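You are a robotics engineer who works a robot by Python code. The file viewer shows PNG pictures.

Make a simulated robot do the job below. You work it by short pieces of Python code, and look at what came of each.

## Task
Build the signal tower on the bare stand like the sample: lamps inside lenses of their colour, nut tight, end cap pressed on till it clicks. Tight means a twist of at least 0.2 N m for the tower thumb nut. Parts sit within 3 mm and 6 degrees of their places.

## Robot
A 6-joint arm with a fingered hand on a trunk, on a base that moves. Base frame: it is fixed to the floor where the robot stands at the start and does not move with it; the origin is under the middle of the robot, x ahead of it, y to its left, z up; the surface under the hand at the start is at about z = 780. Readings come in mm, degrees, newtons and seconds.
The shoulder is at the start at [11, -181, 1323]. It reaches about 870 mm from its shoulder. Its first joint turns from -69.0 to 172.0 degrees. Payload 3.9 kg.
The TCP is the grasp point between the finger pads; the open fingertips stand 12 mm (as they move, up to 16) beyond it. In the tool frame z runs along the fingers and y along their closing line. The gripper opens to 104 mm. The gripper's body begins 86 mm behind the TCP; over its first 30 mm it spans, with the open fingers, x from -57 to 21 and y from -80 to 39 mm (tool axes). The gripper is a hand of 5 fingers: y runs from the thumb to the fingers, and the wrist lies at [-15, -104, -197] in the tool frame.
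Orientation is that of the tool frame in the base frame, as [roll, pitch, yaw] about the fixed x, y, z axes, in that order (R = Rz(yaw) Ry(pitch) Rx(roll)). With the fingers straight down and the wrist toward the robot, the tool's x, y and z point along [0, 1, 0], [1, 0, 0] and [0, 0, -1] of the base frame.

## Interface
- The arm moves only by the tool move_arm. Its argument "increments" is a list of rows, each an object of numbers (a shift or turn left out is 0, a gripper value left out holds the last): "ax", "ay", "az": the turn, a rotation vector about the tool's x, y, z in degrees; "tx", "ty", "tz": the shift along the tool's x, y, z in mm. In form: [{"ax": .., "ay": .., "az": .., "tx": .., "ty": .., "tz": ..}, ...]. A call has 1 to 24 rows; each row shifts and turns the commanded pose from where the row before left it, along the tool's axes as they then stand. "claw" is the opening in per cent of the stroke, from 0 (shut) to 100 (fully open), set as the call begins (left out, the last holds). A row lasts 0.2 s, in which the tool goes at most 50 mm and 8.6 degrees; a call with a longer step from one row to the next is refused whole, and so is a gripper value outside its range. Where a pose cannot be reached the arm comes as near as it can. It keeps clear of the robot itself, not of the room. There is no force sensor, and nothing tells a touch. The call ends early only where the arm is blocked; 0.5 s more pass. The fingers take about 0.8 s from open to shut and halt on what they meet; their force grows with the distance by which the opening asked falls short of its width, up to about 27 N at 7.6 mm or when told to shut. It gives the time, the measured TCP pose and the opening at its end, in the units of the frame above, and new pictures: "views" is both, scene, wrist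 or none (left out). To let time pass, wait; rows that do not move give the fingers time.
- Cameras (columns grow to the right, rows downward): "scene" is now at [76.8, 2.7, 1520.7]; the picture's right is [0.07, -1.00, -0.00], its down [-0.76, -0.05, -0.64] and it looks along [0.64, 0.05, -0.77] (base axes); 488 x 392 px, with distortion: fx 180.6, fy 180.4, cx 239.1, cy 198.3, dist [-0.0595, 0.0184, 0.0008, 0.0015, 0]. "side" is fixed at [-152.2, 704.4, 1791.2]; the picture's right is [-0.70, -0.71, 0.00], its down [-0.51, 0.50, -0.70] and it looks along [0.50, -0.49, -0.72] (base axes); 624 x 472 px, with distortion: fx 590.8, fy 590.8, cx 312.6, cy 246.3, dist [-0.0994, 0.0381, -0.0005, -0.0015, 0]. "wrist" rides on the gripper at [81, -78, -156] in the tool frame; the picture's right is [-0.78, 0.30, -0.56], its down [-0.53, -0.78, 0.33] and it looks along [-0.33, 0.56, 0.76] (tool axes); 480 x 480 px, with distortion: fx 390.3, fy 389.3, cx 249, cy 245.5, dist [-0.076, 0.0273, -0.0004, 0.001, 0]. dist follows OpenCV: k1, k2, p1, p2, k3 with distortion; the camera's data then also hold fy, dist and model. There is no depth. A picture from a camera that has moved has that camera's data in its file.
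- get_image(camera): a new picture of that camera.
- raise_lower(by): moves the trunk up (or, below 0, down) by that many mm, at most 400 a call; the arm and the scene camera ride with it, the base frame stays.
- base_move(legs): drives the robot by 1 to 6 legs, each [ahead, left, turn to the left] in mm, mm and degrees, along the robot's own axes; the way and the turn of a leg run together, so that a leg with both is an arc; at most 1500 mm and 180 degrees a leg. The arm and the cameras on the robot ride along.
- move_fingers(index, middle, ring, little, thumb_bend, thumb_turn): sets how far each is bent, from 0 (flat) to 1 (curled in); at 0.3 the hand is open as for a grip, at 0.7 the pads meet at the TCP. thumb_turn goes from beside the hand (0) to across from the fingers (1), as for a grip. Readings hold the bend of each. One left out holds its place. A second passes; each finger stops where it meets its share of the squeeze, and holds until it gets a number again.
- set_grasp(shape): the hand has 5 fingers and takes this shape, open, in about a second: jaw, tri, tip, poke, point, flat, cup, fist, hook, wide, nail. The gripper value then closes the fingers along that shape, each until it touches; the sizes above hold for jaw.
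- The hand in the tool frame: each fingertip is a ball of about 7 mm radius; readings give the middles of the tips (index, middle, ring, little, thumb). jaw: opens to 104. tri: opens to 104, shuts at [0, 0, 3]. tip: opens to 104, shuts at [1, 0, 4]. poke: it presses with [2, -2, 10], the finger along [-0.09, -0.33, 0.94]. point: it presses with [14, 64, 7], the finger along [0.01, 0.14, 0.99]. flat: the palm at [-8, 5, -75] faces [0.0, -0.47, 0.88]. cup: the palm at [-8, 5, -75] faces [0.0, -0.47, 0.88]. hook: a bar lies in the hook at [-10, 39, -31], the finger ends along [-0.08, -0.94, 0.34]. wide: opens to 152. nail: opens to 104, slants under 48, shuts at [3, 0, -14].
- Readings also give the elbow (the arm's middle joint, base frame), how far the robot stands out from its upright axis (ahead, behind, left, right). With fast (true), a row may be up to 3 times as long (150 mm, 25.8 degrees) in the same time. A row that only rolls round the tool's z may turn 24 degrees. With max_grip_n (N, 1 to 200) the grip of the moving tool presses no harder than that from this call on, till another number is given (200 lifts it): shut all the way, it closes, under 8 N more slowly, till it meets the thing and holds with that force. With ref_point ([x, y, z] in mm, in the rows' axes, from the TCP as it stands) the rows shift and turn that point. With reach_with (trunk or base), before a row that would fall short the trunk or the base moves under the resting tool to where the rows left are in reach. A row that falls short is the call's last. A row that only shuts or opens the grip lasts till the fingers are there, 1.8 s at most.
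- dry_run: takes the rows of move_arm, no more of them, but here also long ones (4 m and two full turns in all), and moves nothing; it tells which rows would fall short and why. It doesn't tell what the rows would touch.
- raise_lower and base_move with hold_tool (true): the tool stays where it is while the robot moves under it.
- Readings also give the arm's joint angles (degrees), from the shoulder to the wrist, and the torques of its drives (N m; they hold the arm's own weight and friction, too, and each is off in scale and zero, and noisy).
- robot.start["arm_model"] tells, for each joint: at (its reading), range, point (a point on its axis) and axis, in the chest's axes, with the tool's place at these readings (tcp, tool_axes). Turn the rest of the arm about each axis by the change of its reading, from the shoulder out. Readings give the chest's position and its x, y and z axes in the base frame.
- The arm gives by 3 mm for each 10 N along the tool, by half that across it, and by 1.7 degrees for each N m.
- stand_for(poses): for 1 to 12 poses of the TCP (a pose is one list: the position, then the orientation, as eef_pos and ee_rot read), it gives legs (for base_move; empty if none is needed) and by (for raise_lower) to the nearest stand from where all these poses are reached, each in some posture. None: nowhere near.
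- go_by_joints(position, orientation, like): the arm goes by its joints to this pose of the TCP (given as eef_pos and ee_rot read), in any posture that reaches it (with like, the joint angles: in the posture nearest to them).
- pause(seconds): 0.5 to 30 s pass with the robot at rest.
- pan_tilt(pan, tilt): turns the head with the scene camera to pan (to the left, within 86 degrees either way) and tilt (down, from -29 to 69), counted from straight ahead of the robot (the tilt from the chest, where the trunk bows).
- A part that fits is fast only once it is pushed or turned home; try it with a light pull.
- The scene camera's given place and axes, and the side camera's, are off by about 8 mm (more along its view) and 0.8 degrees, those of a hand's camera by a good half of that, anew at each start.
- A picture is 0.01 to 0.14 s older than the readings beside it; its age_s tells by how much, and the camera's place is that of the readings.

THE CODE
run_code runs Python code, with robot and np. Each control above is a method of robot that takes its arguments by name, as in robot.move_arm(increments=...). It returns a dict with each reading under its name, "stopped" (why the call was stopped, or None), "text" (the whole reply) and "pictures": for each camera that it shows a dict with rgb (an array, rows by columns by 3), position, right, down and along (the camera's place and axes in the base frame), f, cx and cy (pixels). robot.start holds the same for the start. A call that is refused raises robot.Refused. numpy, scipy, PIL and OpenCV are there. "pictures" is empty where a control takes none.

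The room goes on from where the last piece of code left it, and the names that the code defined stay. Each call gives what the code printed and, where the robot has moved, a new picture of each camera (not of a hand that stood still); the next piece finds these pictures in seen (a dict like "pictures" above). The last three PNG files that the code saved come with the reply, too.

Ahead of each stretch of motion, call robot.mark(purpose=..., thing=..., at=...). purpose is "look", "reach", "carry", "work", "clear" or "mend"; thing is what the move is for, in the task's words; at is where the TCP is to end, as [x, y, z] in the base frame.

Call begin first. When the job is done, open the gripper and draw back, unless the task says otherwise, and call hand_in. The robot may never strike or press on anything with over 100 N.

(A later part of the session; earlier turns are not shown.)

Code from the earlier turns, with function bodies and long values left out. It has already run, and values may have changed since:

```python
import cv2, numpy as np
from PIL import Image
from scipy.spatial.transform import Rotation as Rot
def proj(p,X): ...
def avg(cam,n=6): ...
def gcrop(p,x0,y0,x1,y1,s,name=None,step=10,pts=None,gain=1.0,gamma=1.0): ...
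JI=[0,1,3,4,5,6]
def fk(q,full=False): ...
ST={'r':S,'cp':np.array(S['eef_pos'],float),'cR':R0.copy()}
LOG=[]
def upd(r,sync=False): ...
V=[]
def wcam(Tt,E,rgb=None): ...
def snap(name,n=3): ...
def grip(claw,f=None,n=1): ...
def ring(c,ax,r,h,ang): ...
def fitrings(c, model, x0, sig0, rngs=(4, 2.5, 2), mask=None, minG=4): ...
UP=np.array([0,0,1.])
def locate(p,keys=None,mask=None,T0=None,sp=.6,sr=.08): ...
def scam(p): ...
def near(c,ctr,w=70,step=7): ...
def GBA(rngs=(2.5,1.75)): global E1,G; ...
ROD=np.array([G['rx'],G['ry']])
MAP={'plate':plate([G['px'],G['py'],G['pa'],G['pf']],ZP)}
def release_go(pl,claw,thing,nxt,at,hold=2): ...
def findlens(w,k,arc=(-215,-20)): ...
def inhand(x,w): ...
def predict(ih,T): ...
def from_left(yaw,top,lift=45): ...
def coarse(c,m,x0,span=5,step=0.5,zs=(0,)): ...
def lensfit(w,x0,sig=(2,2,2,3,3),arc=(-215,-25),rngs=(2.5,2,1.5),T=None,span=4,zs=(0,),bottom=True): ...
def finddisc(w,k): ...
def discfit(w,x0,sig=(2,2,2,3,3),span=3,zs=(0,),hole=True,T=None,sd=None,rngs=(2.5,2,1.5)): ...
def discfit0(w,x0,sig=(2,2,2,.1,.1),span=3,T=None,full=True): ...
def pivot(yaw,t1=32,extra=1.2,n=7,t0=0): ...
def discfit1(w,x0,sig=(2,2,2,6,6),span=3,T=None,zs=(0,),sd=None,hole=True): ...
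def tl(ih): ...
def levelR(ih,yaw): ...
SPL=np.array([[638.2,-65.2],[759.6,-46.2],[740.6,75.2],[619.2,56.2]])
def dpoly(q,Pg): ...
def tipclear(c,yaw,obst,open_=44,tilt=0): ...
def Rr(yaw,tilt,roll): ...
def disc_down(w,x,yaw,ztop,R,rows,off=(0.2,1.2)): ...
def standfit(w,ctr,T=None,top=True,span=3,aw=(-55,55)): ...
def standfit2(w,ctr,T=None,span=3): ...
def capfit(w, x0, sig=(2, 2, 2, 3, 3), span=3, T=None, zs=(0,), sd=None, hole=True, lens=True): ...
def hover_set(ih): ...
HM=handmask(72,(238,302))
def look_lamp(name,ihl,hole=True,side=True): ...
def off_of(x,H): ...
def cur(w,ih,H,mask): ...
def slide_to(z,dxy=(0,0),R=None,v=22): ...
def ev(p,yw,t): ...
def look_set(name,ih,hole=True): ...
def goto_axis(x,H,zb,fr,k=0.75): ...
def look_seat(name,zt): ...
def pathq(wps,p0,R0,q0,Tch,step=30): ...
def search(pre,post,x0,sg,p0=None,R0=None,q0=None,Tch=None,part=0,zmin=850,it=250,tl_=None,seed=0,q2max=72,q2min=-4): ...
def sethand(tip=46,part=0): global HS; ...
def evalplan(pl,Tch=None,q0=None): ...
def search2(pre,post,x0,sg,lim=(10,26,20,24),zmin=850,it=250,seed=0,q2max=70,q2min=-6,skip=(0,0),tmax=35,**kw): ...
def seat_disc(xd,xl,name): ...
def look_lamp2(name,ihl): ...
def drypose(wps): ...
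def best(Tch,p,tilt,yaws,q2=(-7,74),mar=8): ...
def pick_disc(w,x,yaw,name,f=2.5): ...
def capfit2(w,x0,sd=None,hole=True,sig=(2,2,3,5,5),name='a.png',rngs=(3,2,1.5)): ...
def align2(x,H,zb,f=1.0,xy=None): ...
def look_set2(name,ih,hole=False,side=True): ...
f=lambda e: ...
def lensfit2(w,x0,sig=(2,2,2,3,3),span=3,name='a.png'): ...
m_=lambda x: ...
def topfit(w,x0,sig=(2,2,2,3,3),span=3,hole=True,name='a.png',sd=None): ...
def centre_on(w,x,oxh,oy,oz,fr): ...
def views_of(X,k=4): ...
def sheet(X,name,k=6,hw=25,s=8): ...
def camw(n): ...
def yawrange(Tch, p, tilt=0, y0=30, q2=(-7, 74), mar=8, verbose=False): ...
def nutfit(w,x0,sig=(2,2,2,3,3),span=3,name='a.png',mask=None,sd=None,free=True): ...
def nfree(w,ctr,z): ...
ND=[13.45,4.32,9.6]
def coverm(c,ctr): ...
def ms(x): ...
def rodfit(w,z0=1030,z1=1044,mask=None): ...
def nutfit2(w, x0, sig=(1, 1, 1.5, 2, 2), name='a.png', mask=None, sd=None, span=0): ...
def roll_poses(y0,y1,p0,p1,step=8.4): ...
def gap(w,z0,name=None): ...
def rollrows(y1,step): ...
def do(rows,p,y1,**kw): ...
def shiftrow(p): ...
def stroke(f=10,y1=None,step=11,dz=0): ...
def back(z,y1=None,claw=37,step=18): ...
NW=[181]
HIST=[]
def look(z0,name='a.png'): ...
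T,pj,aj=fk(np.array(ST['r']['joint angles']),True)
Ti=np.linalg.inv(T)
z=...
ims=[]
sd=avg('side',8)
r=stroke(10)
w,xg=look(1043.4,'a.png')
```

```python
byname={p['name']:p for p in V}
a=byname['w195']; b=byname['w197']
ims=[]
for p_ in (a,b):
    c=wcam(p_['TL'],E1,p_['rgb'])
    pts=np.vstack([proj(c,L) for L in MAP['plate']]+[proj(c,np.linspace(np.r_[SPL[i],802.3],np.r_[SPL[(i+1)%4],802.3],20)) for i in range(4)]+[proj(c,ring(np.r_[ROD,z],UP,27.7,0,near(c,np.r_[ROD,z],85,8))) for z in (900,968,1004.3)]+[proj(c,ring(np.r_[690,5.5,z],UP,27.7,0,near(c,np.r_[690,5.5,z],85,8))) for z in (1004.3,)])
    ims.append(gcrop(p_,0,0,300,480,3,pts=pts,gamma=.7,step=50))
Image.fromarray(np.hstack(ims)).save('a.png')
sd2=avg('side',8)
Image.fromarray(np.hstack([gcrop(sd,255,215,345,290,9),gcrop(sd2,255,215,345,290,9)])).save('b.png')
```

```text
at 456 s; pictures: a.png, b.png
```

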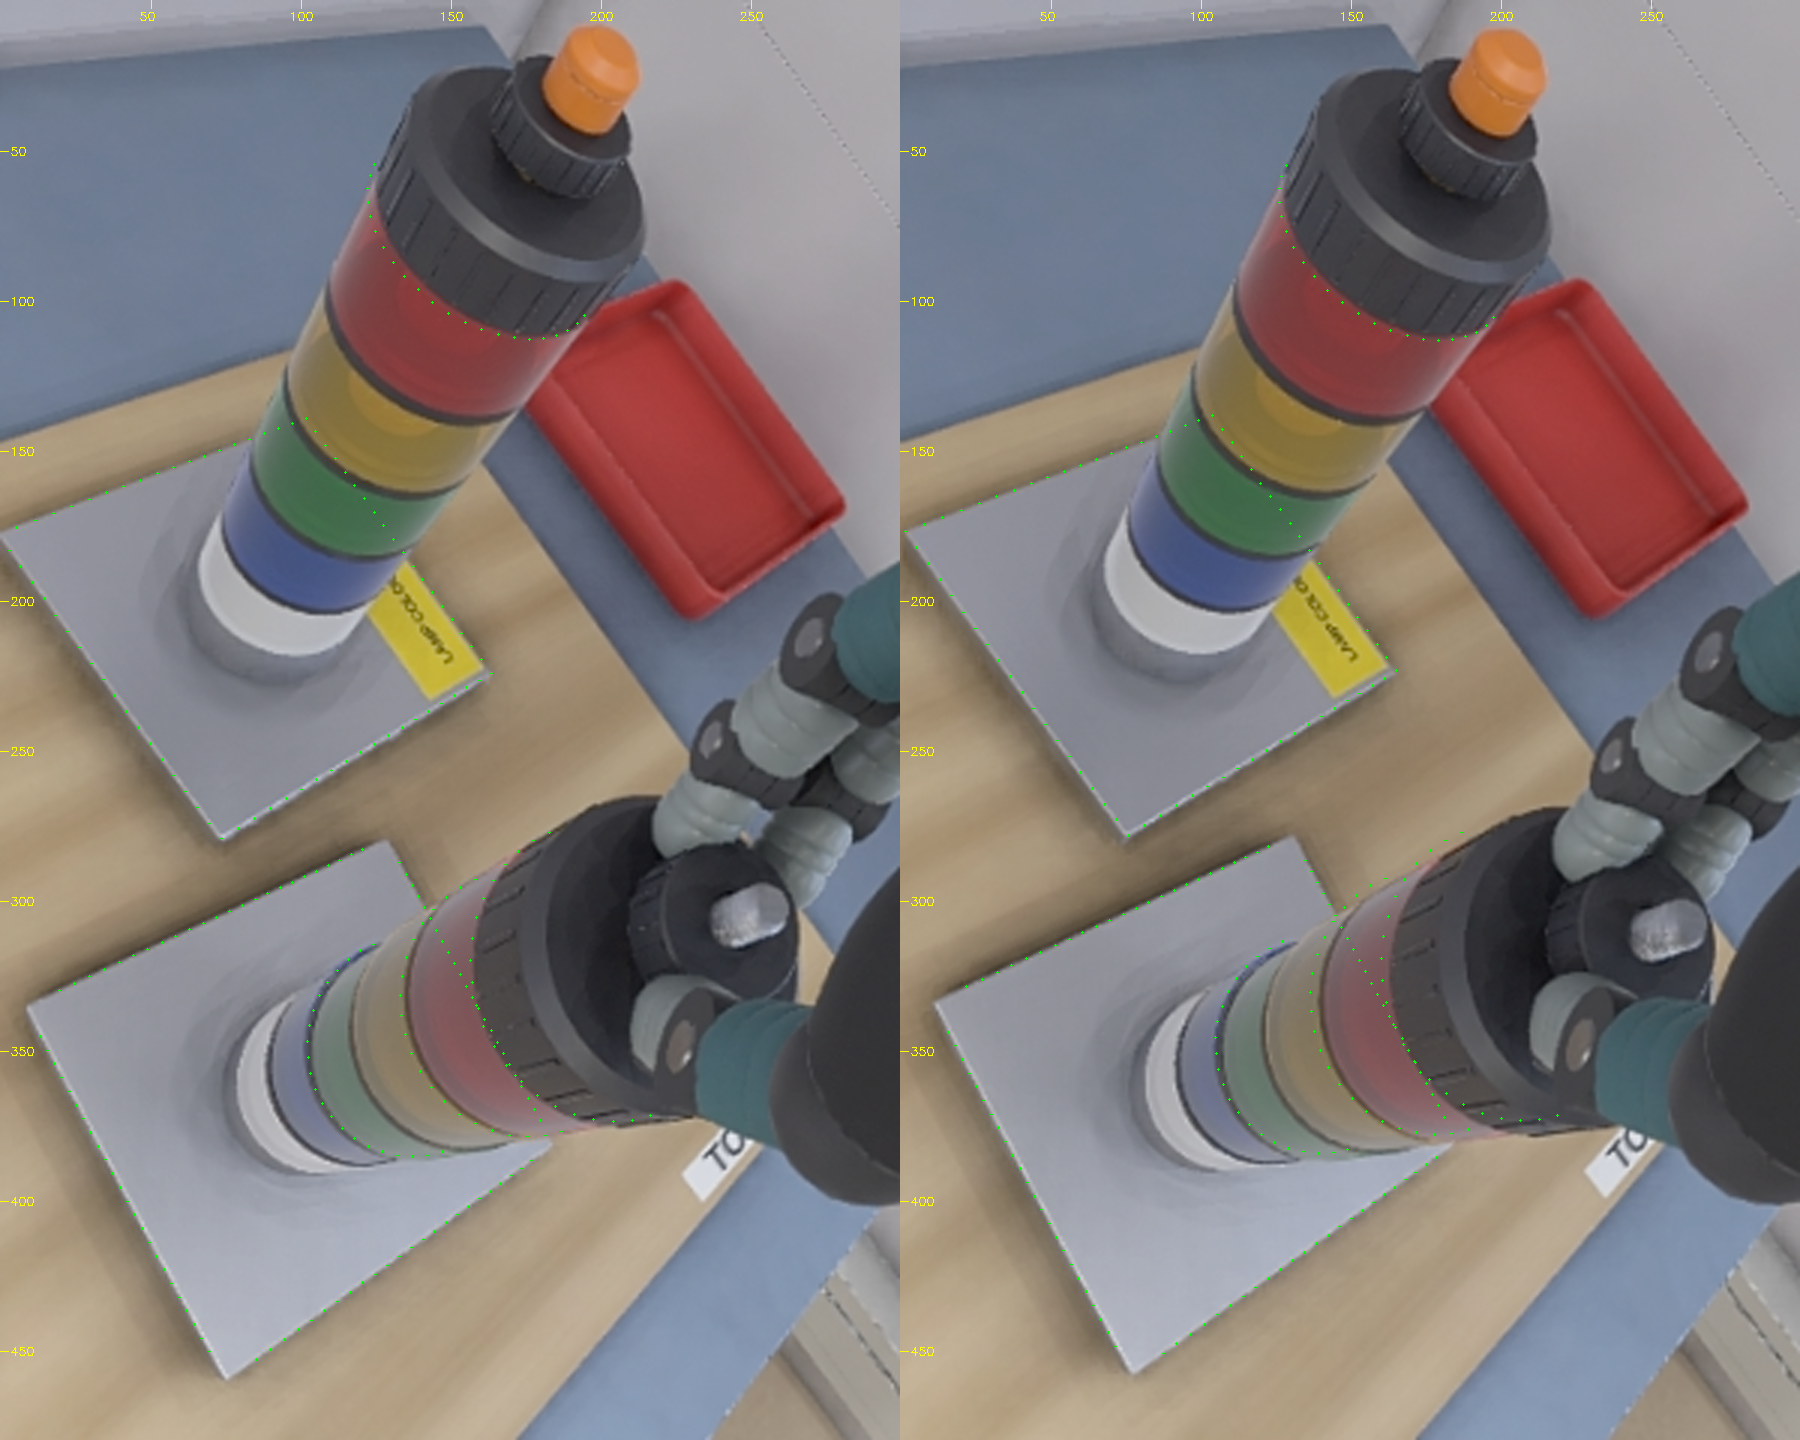

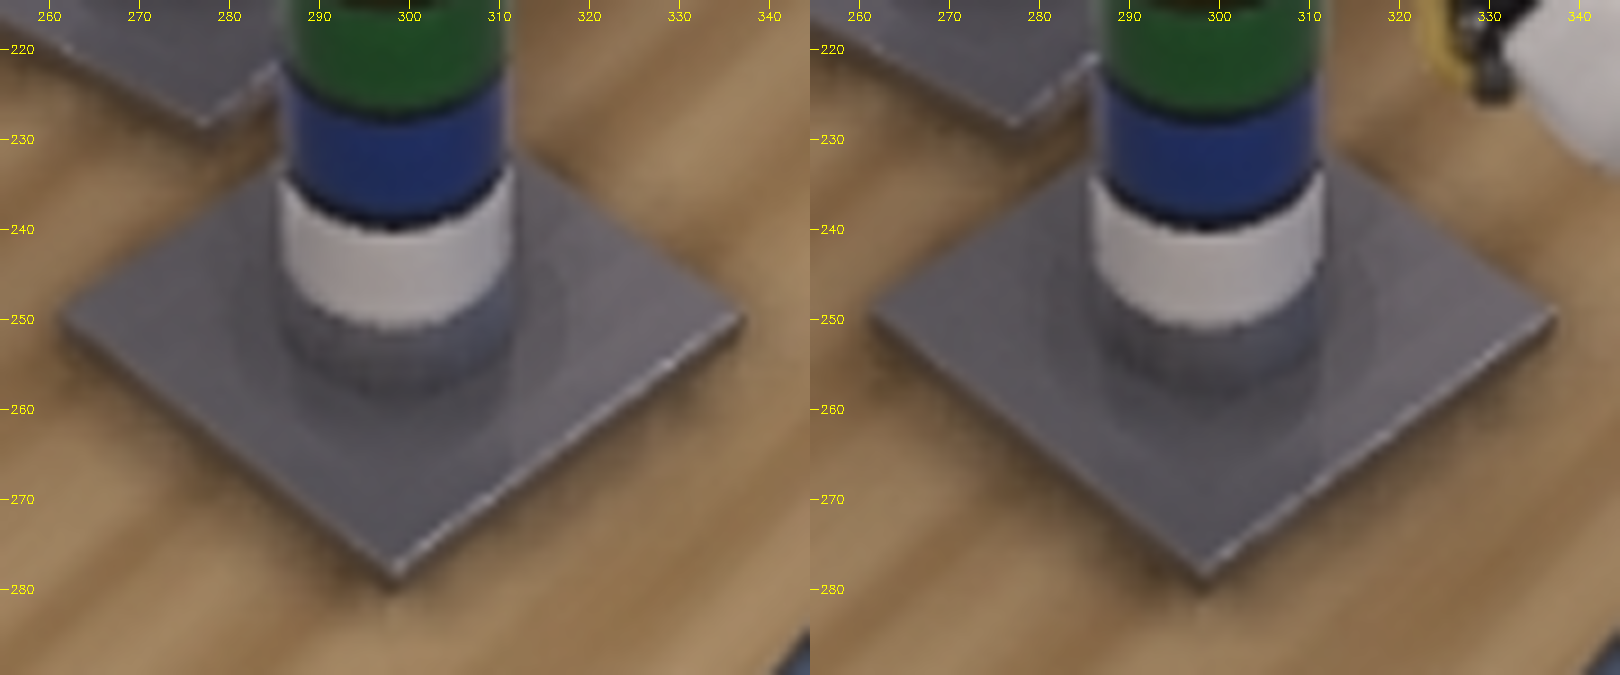

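```python
def tq(n=6):
    rs=[robot.pause(seconds=0.5) for i in range(n)]; T_=np.array([r['joint torques'] for r in rs]); ST['r']=rs[-1]; print('tq',T_.mean(0).round(2),'sd',T_.std(0).round(2)); return T_.mean(0)
def wrench(dt,q,sig=(.35,.35,.25,.08,.08,.03),pri=(15,15,15,.15,.15,1.)):
    T,pj,aj=fk(np.array(q,float),True); Ti=np.linalg.inv(T); J=[]
    for j in range(6):
        p_=(Ti[:3,:3]@pj[j]+Ti[:3,3]-[0,0,3])/1000; a_=Ti[:3,:3]@aj[j]; J.append(np.r_[np.cross(a_,-p_),a_])
    J=np.array(J); A=np.vstack([J/np.array(sig)[:,None],np.diag(1/np.array(pri))]); b=np.r_[dt[JI]/np.array(sig),np.zeros(6)]
    s=np.linalg.lstsq(A,b,rcond=None)[0]; print('wrench by hand (tool axes)',s.round(2),'sd',np.sqrt(np.diag(np.linalg.inv(A.T@A))).round(2),'res',(J@s-dt[JI]).round(2)); return s
t1=tq(4); q1=ST['r']['joint angles']
p=ST['cp']+[1.5,0,0]
r=robot.move_arm(increments=[shiftrow(p)]); ST['cp']=p; upd(r)
r=grip(37); t0=tq(4); wrench(t1-t0,q1)
w,xg=look(1043.4,'a.png')
```

```text
tq [10.7   7.7  -0.04  4.83 -1.48 -0.83 -0.02] sd [0.24 0.14 0.17 0.25 0.04 0.02 0.03]
t 458.9 stop None pos [535.6, 68.6, 1044.1] ytr (-56.3, -0.4, 0.0) err [0.  1.2 2.6] w 16.4 q [25.6, 24.2, 0.0, 94.7, -11.6, -104.3, 58.7] ch [-69.4, 388.9, 1342.7]
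t 460.3 stop None pos [533.8, 67.2, 1042.4] ytr (-56.3, -0.4, 0.0) err [-1.8 -0.2  0.9] w 40.2 q [25.6, 24.3, 0.0, 94.5, -11.5, -104.2, 58.7] ch [-71.2, 388.8, 1342.8]
[0.55, 0.55, 0.97, 0.97, 0.54, 1.0] [[8.6, 25.9, 3.2], [-9.4, 27.1, 3.8], [-25.0, -6.9, -58.5], [-35.8, -7.9, -64.5], [0.3, -28.5, 2.7]]
tq [12.49  7.64 -0.1   5.5  -1.2   0.33  0.03] sd [0.2  0.15 0.1  0.18 0.03 0.05 0.04]
wrench by hand (tool axes) [-4.3  -2.15  0.74 -0.04 -0.02  0.2 ] sd [0.72 0.76 0.58 0.13 0.14 0.08] res [ 0.02  0.16  0.02  0.02 -0.    0.  ]
locate [ 0.93  0.54  0.61 -0.02  0.06 -0.03] n 83 med 0.07 sd [0.46 0.31 0.24] -> [ 535.1    67.62 1042.7 ]
w198 top 1043.59 [5.3454e+02 6.6680e+01 0.0000e+00 1.0000e-02] xh,y,z [-0.99  0.47  0.89] 71 0.09
at 462 s; pictures: scene, wrist, side, a.png
```

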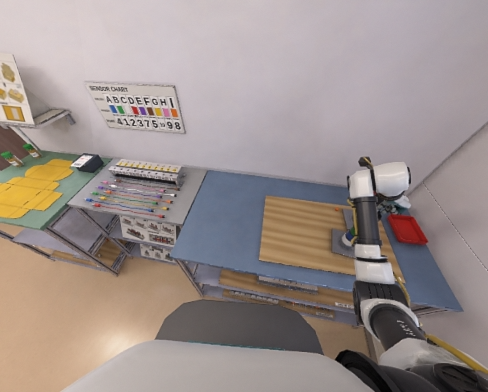

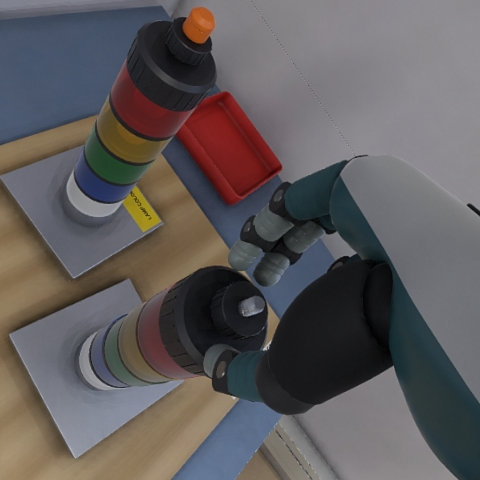

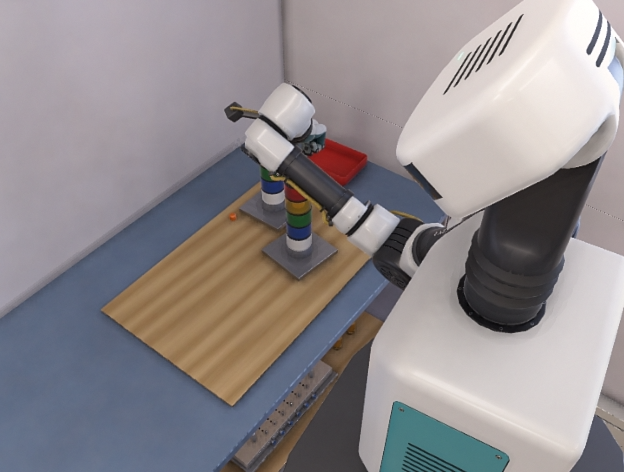

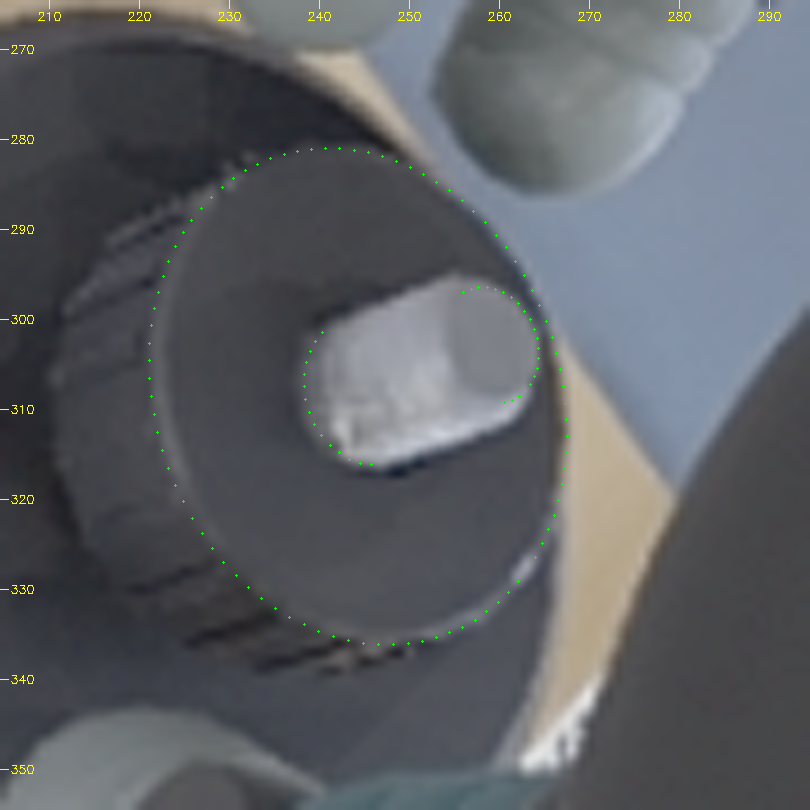

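```python
PA=np.array([534.3,67.2,0])
r=back(1041.6,y1=30); w,xg=look(1043.5,'a.png'); wa=w; t0=tq(3)
r=grip(0,22); w,xg=look(1043.5,'a.png'); wb=w
r=do(rollrows(16,7),ST['cp'],16); print(r['fingertips']); t1=tq(3); wrench(t1-t0,r['joint angles']); w,xg=look(1043.5,'a.png')
def unwrap(w,xg,a0=-75,a1=75):
    c=wcam(w['TL'],E1,w['rgb']); A=np.arange(0,360,.5); g=cv2.cvtColor(w['rgb'],cv2.COLOR_RGB2GRAY).astype(np.float32); rows=[]
    for h in np.linspace(-1,-9,17):
        u=proj(c,ring(np.r_[xg[:2],xg[2]],UP,ND[0]-.1,h,A)).astype(np.float32); rows.append(cv2.remap(g,u[None,:,0],u[None,:,1],cv2.INTER_CUBIC)[0])
    im=np.array(rows); an=near(c,xg[:3],0,1)[0]; d=(A-an+180)%360-180; im[:,np.abs(d)>85]=np.nan; return im
UW=[]
def showuw(name='b.png'):
    out=[]
    for im in UW:
        m=np.nan_to_num(im,nan=np.nanmean(im)); m=m-cv2.GaussianBlur(m,(0,0),sigmaX=20,sigmaY=20); m=np.clip(128+m*14,0,255); m[np.isnan(im)]=0; out+= [cv2.resize(m,None,fx=2.5,fy=5),np.zeros((6,1800))]
    im=np.vstack(out).astype(np.uint8); im=cv2.cvtColor(im,cv2.COLOR_GRAY2RGB)
    for a in range(0,360,15): cv2.line(im,(a*5,0),(a*5,8),(255,255,0),1); cv2.putText(im,str(a),(a*5+2,18),0,.35,(255,255,0),1)
    Image.fromarray(im).save(name)
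byname={p['name']:p for p in V}
for n in ('w194','w196','w198',wa['name'],wb['name'],w['name']): UW.append(unwrap(byname[n],gap(byname[n],1043.7)))
showuw()
Image.fromarray(np.hstack([gcrop(p_,200,270,280,350,7,gamma=.5) for p_ in (wa,wb,w)])).save('c.png')
```

```text
t 464.2 stop None pos [533.5, 67.1, 1043.3] ytr (29.9, 0.0, -0.1) err [-0.8 -0.1  1.7] w 40.0 q [10.4, 59.0, 0.0, 100.1, 64.9, -68.6, -6.5] ch [-71.1, 387.1, 1342.4]
locate [-1.    0.74  0.28 -0.12  0.03 -0.12] n 116 med 0.05 sd [0.29 0.26 0.23] -> [ 534.55   66.39 1043.39]
w199 top 1043.41 [ 5.348e+02  6.667e+01 -1.600e-01  1.400e-01] xh,y,z [0.12 0.36 0.03] 77 0.12
tq [ 9.12 13.82 -0.25  3.62 -0.76  0.67  0.05] sd [0.17 0.24 0.28 0.06 0.04 0.02 0.05]
t 467.1 stop None pos [533.4, 67.1, 1043.1] ytr (29.7, 0.1, -0.0) err [-0.9 -0.1  1.5] w 21.1 q [10.3, 59.1, 0.0, 100.1, 64.9, -68.4, -6.3] ch [-71.1, 387.1, 1342.4]
[0.63, 0.63, 0.95, 0.96, 0.61, 1.0] [[9.3, 17.3, 3.3], [-8.7, 16.2, 3.3], [-24.8, -6.7, -54.6], [-36.2, -8.3, -62.8], [-0.3, -18.6, 3.2]]
locate [-0.81  0.61  0.28 -0.11  0.01 -0.11] n 115 med 0.05 sd [0.27 0.25 0.23] -> [ 534.24   66.46 1043.16]
w200 top 1043.31 [ 5.348e+02  6.678e+01 -2.000e-01  1.600e-01] xh,y,z [-0.    0.65  0.15] 77 0.11
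t 468.2 stop None pos [532.6, 67.0, 1044.1] ytr (15.9, 0.1, 0.0) err [-1.7 -0.2  2.5] w 16.7 q [7.7, 57.3, 0.0, 104.4, 52.5, -68.9, 11.7] ch [-71.0, 387.6, 1342.9]
[[8.7, 15.1, 2.5], [-9.8, 15.6, 3.6], [-25.3, -5.5, -64.7], [-37.3, -5.6, -69.7], [-4.6, -17.7, 2.1]]
tq [ 9.78 14.3  -0.15  3.9  -1.23  0.94  0.11] sd [0.27 0.32 0.1  0.08 0.12 0.06 0.05]
wrench by hand (tool axes) [-0.58  0.9  -1.27 -0.04 -0.14  0.18] sd [0.59 0.98 0.74 0.15 0.12 0.08] res [ 0.24  0.21 -0.23  0.06  0.   -0.  ]
locate [ 0.12  0.82  0.41  0.    0.   -0.15] n 95 med 0.05 sd [0.26 0.25 0.22] -> [ 533.36   66.72 1043.04]
w201 top 1043.26 [ 5.3495e+02  6.6530e+01 -3.0000e-01  5.0000e-02] xh,y,z [-0.62  1.47  0.23] 70 0.12
w194 top 1044.18 [ 5.3468e+02  6.7120e+01 -1.7000e-01  8.0000e-02] xh,y,z [0.02 0.42 0.46] 75 0.11
w196 top 1043.61 [ 5.3476e+02  6.7470e+01 -1.6000e-01 -7.0000e-02] xh,y,z [-0.4  -0.57  0.08] 74 0.17
w198 top 1043.61 [534.54  66.7    0.     0.  ] xh,y,z [-0.98  0.46  0.9 ] 70 0.08
w199 top 1043.40 [ 5.348e+02  6.667e+01 -1.700e-01  1.400e-01] xh,y,z [0.11 0.37 0.02] 77 0.13
w200 top 1043.31 [ 5.348e+02  6.678e+01 -2.000e-01  1.600e-01] xh,y,z [-0.    0.65  0.15] 77 0.11
w201 top 1043.27 [ 5.3494e+02  6.6530e+01 -3.0000e-01  6.0000e-02] xh,y,z [-0.62  1.46  0.23] 70 0.12
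at 470 s; pictures: scene, wrist, side, a.png, b.png, c.png
```

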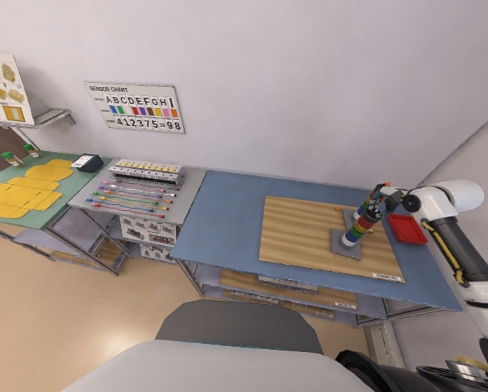

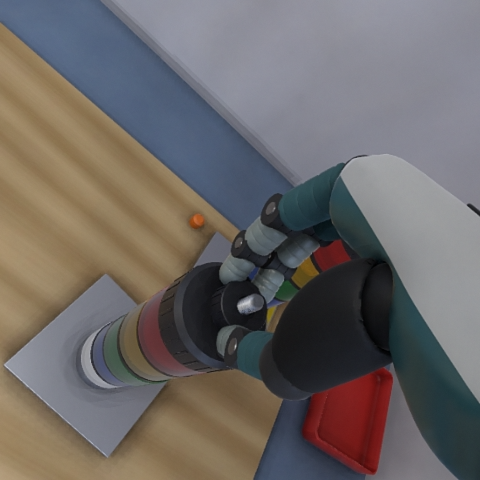

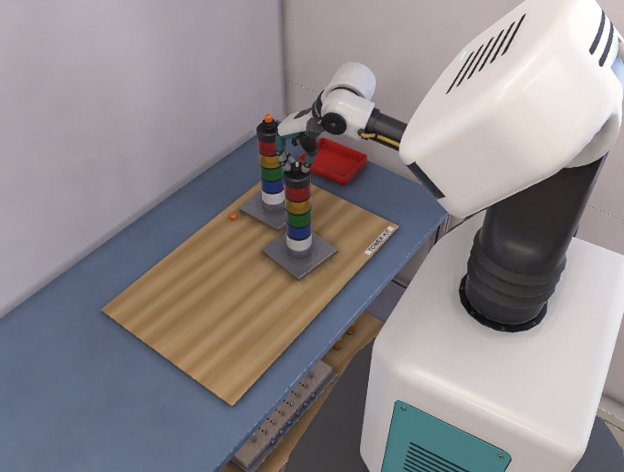

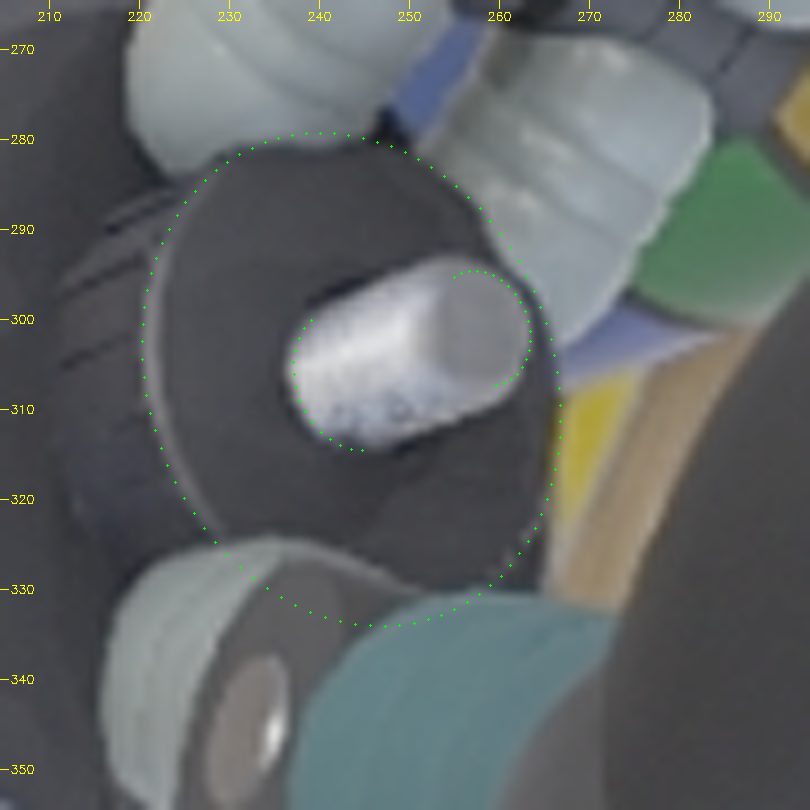

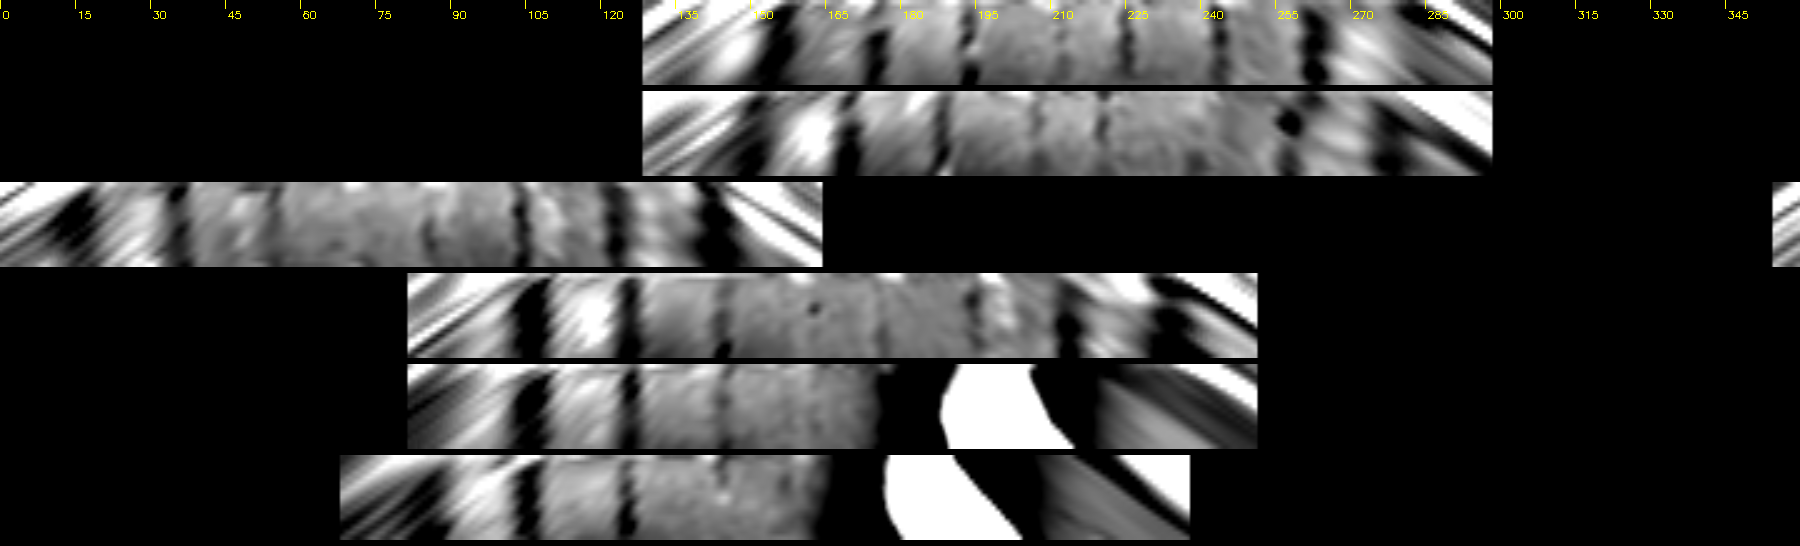

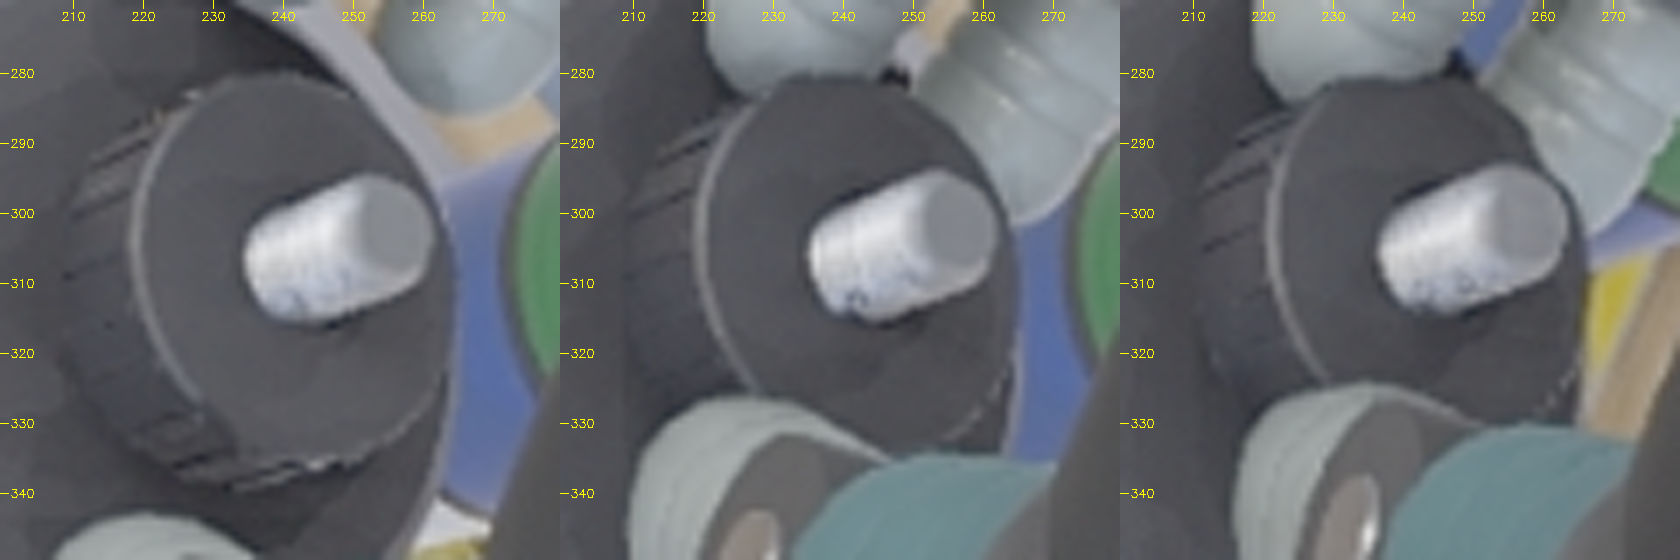

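```python
print(r['bend'])
r=do(rollrows(6,5),ST['cp'],6); print(r['fingertips'],r['bend']); t1b=tq(4); w,xg=look(1043.4,'a.png')
UW=UW[-3:]+[unwrap(w,xg)]; showuw()
gcrop(w,190,250,300,380,7,name='c.png',gamma=.55);
```

```text
[0.64, 0.64, 1.0, 1.0, 0.63, 1.0]
t 470.8 stop None pos [533.3, 64.3, 1042.6] ytr (6.1, 0.0, 0.1) err [-1.  -2.9  1. ] w 16.5 q [7.4, 54.6, 0.0, 106.6, 43.2, -72.2, 22.6] ch [-71.1, 386.4, 1342.6]
[[9.4, 16.9, 3.8], [-9.8, 15.6, 3.6], [-24.3, -3.6, -66.1], [-37.3, -5.6, -69.7], [-1.2, -15.8, 3.2]] [0.63, 0.64, 1.0, 1.0, 0.63, 1.0]
tq [ 8.92 13.68 -0.25  4.09 -0.95  0.47  0.21] sd [0.23 0.55 0.12 0.12 0.07 0.02 0.04]
locate [ 0.08  0.77  0.19 -0.11  0.03 -0.12] n 86 med 0.06 sd [0.3  0.48 0.24] -> [ 533.12   66.16 1042.85]
w202 top 1043.35 [ 5.3473e+02  6.6780e+01 -2.5000e-01  1.2000e-01] xh,y,z [0.44 1.67 0.5 ] 71 0.12
at 473 s; pictures: scene, wrist, side, a.png, b.png, c.png
```

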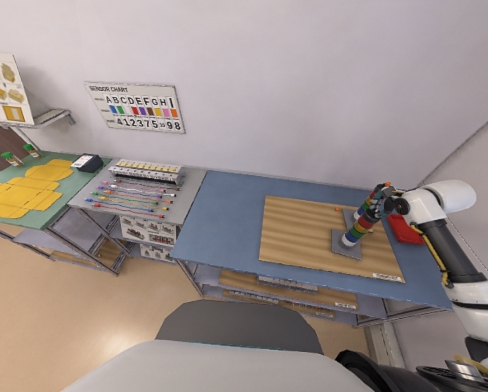

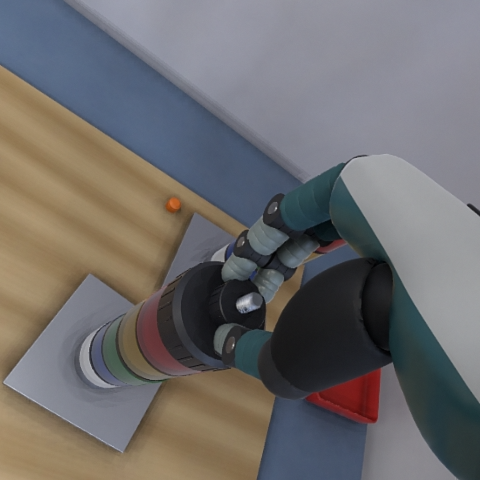

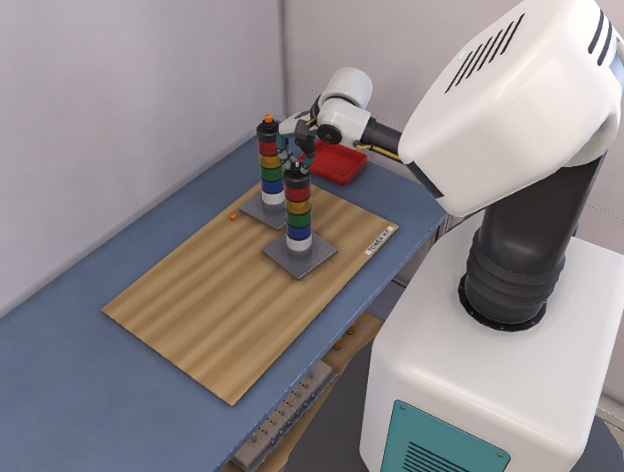

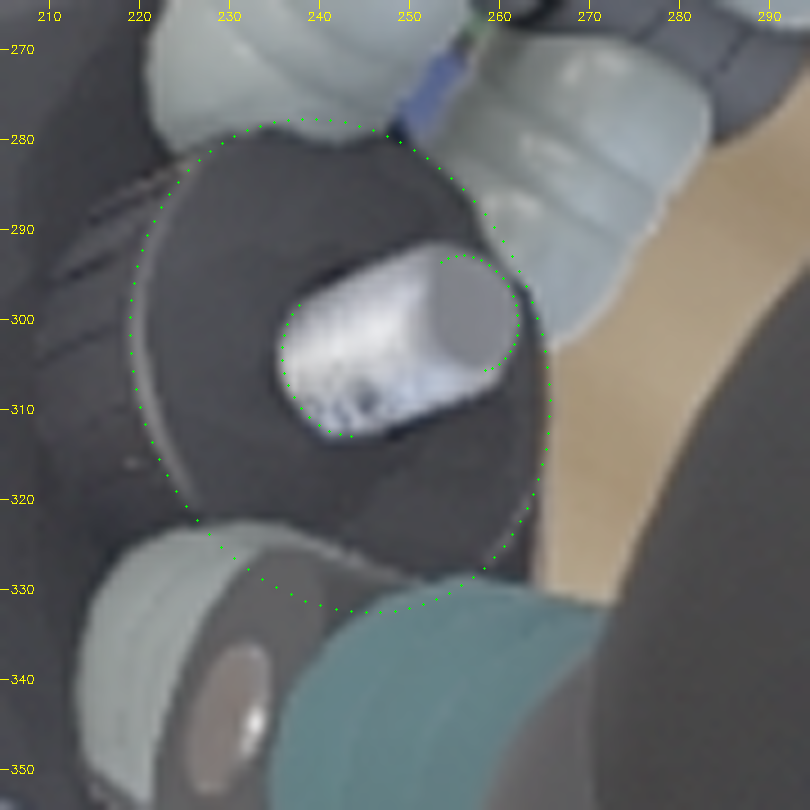

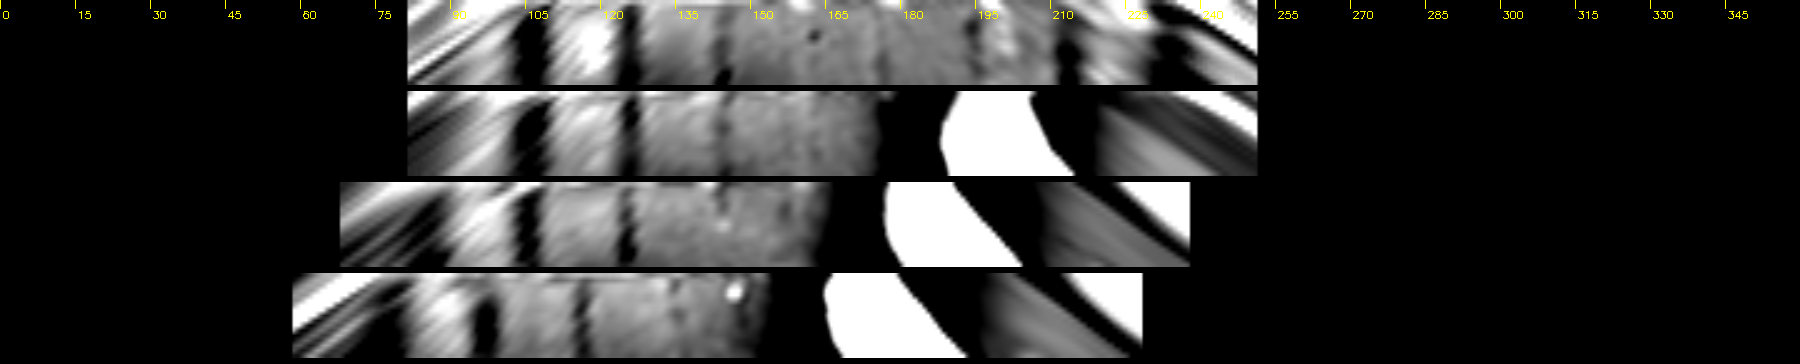

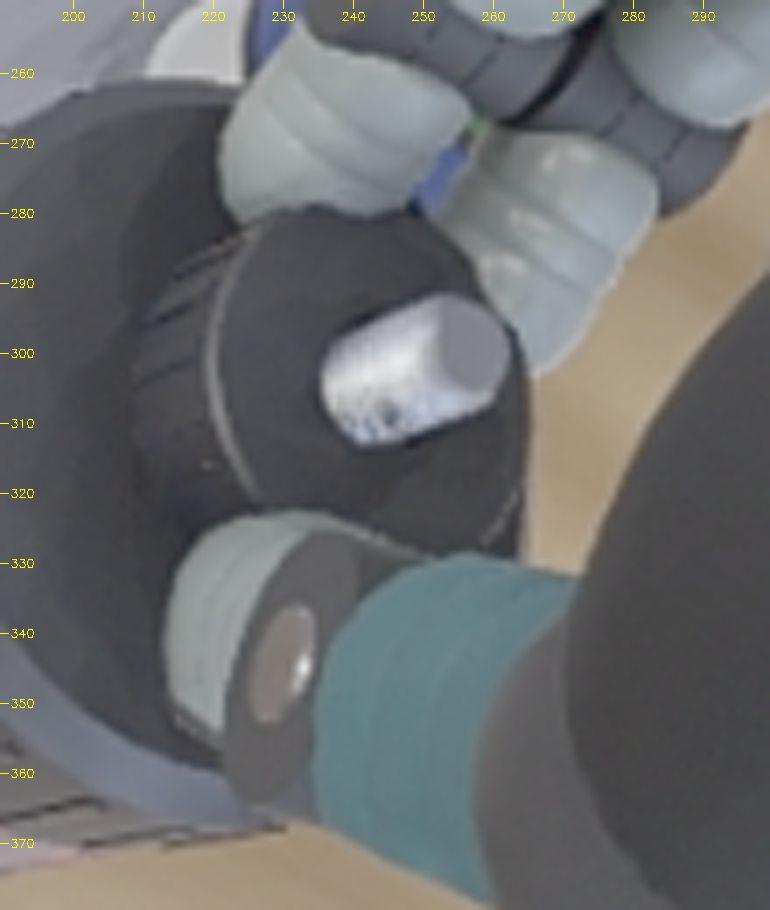

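```python
r=do(rollrows(-10,6),ST['cp'],-10); print(r['fingertips'],r['bend']); t1c=tq(4); print('q6 base',round(.68*np.cos(np.radians(r['joint angles'][6])),2)); w,xg=look(1043.4,'a.png')
UW=UW[-3:]+[unwrap(w,xg)]; showuw()
gcrop(w,190,250,300,380,7,name='c.png',gamma=.55);
```

```text
t 474.1 stop None pos [533.7, 66.2, 1043.0] ytr (-9.6, -0.1, -0.0) err [-0.6 -1.   1.4] w 17.0 q [10.9, 46.2, 0.0, 107.1, 28.1, -82.1, 34.6] ch [-71.7, 386.1, 1342.2]
[[9.0, 14.6, 2.9], [-9.5, 15.5, 2.7], [-24.3, -3.6, -66.1], [-37.3, -5.6, -69.7], [-0.9, -16.9, 3.7]] [0.64, 0.65, 1.0, 1.0, 0.62, 1.0]
tq [11.09 11.96 -0.26  5.46 -1.08  1.33  0.47] sd [0.39 0.3  0.08 0.14 0.09 0.04 0.03]
q6 base 0.56
locate [-0.18  1.09  0.3  -0.04 -0.01 -0.86] n 75 med 0.07 sd [0.29 0.4  0.23] -> [ 533.58   66.01 1043.02]
w203 top 1041.87 [ 5.356e+02  6.624e+01 -4.300e-01 -6.000e-02] xh,y,z [ 0.53  1.97 -1.15] 73 0.2
at 476 s; pictures: scene, wrist, side, a.png, b.png, c.png
```

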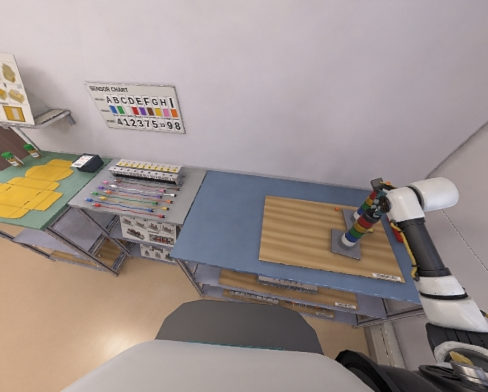

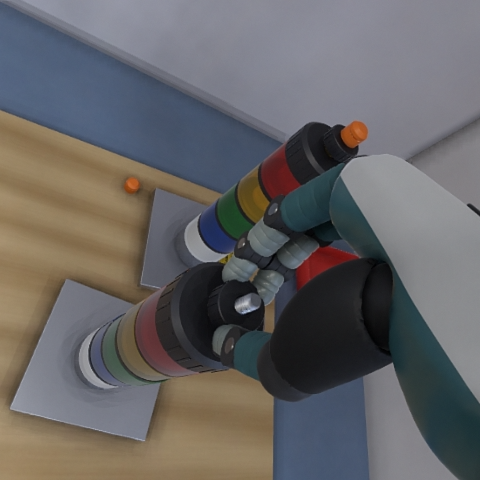

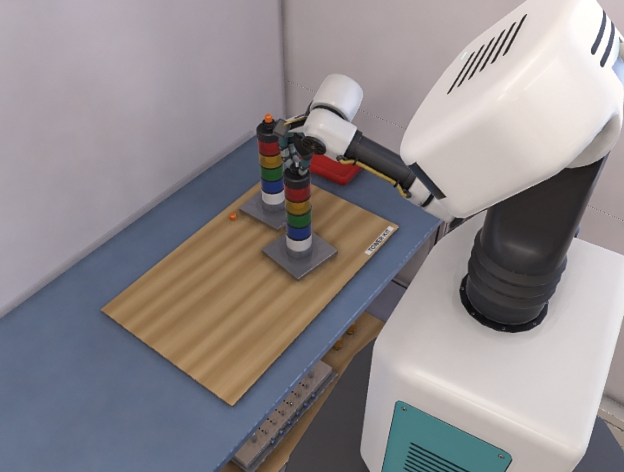

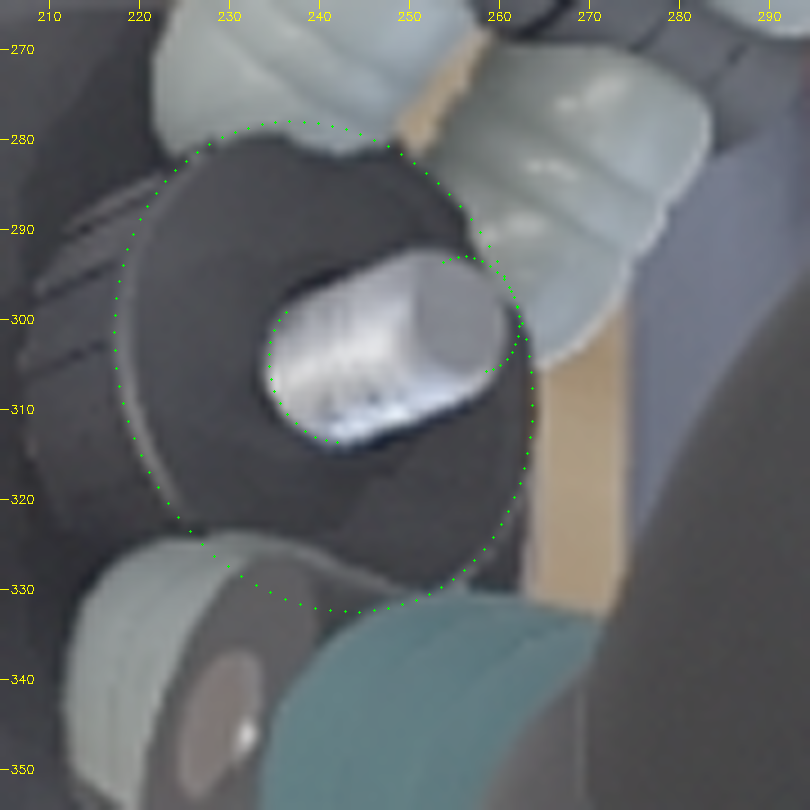

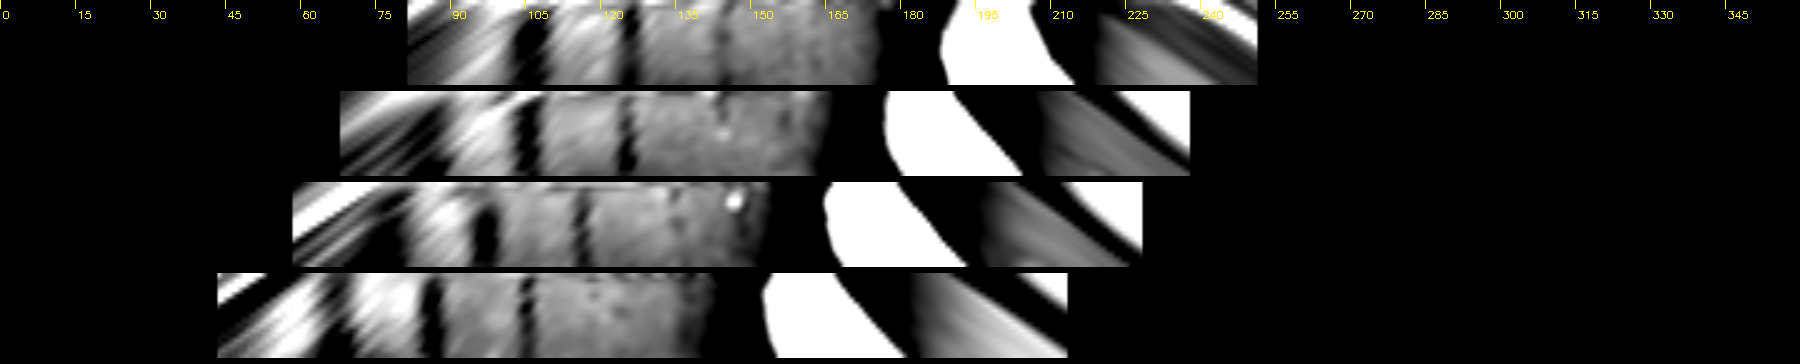

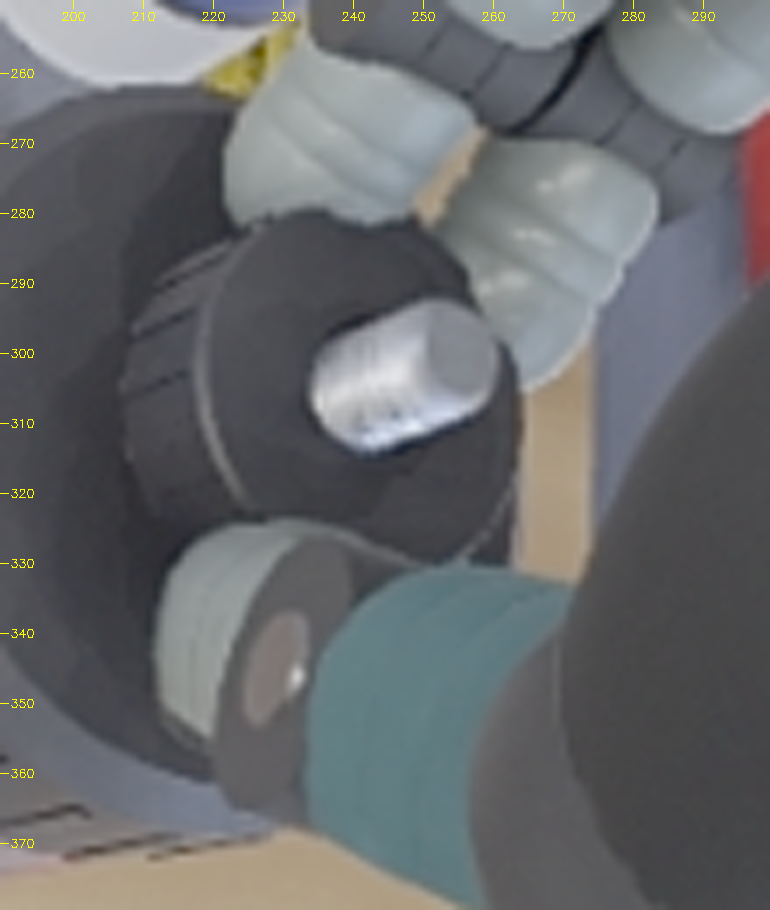

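```python
q1=r['joint angles']; wl=w
r=grip(42); t0=tq(5); s=wrench(t1c-t0,q1)
w=snap('w204'); NW[0]=204; sd3=avg('side',8)
MAP['splate']=[np.linspace(np.r_[SPL[i],802.3],np.r_[SPL[(i+1)%4],802.3],24)[1:-1] for i in range(4)]
def platefit(w,T):
    c=wcam(T,E1,w['rgb']); L0=MAP['plate']
    def m(x):
        Rz=Rot.from_euler('z',x[2],degrees=True).as_matrix(); C=np.r_[ROD,0]; return [(L-C)@Rz.T+C+[x[0],x[1],0] for L in L0]
    x,i=fitrings(c,m,[0,0,0],[3,3,3],rngs=(5,3,2,1.5),mask=HM); print('plate dx,dy,rot',x.round(2),i['n'],round(i['med'],2)); return x
locate(w,keys=['splate','be1','be2'],mask=HM); platefit(w,w['TL'])
cs=scam(sd3); cs0=scam(sd)
for c_ in (cs0,cs):
    L0=MAP['plate']
    def m(x):
        Rz=Rot.from_euler('z',x[2],degrees=True).as_matrix(); C=np.r_[ROD,0]; return [(L-C)@Rz.T+C+[x[0],x[1],0] for L in L0]
    x,i=fitrings(c_,m,[0,0,0],[3,3,3],rngs=(3,2,1.5)); print('side plate',x.round(2),i['n'],round(i['med'],2))
Image.fromarray(np.hstack([gcrop(sd,255,215,345,290,9),gcrop(sd3,255,215,345,290,9)])).save('b.png')
Image.fromarray(w['rgb']).resize((960,960),Image.BICUBIC).save('a.png')
```

```text
t 478.1 stop None pos [534.0, 65.7, 1044.3] ytr (-10.1, 0.0, -0.0) err [-0.3 -1.5  2.7] w 44.2 q [11.2, 45.9, 0.0, 106.9, 27.7, -82.4, 34.8] ch [-70.3, 387.7, 1342.2]
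[0.53, 0.53, 0.95, 0.97, 0.52, 1.0] [[8.7, 29.6, 4.1], [-8.4, 28.7, 2.9], [-24.6, -6.7, -56.2], [-37.0, -8.6, -61.9], [0.1, -29.8, 2.9]]
tq [ 9.38 11.77 -0.24  4.47 -1.13  0.56 -0.03] sd [0.13 0.18 0.16 0.22 0.02 0.03 0.03]
wrench by hand (tool axes) [ 2.69  2.02 -2.08  0.01  0.08  0.39] sd [0.67 0.89 0.67 0.14 0.14 0.08] res [ 0.16 -0.39  0.   -0.03 -0.02 -0.  ]
locate [-0.32  1.07  0.49  0.06 -0.04 -0.07] n 42 med 0.14 sd [0.4  0.6  0.71] -> [ 535.1    66.1  1043.34]
plate dx,dy,rot [-0.44 -0.16 -0.78] 77 0.06
side plate [-1.85  0.75  0.08] 82 0.24
side plate [-2.69  1.46 -0.94] 84 0.2
at 481 s; pictures: scene, wrist, side, b.png, a.png
```

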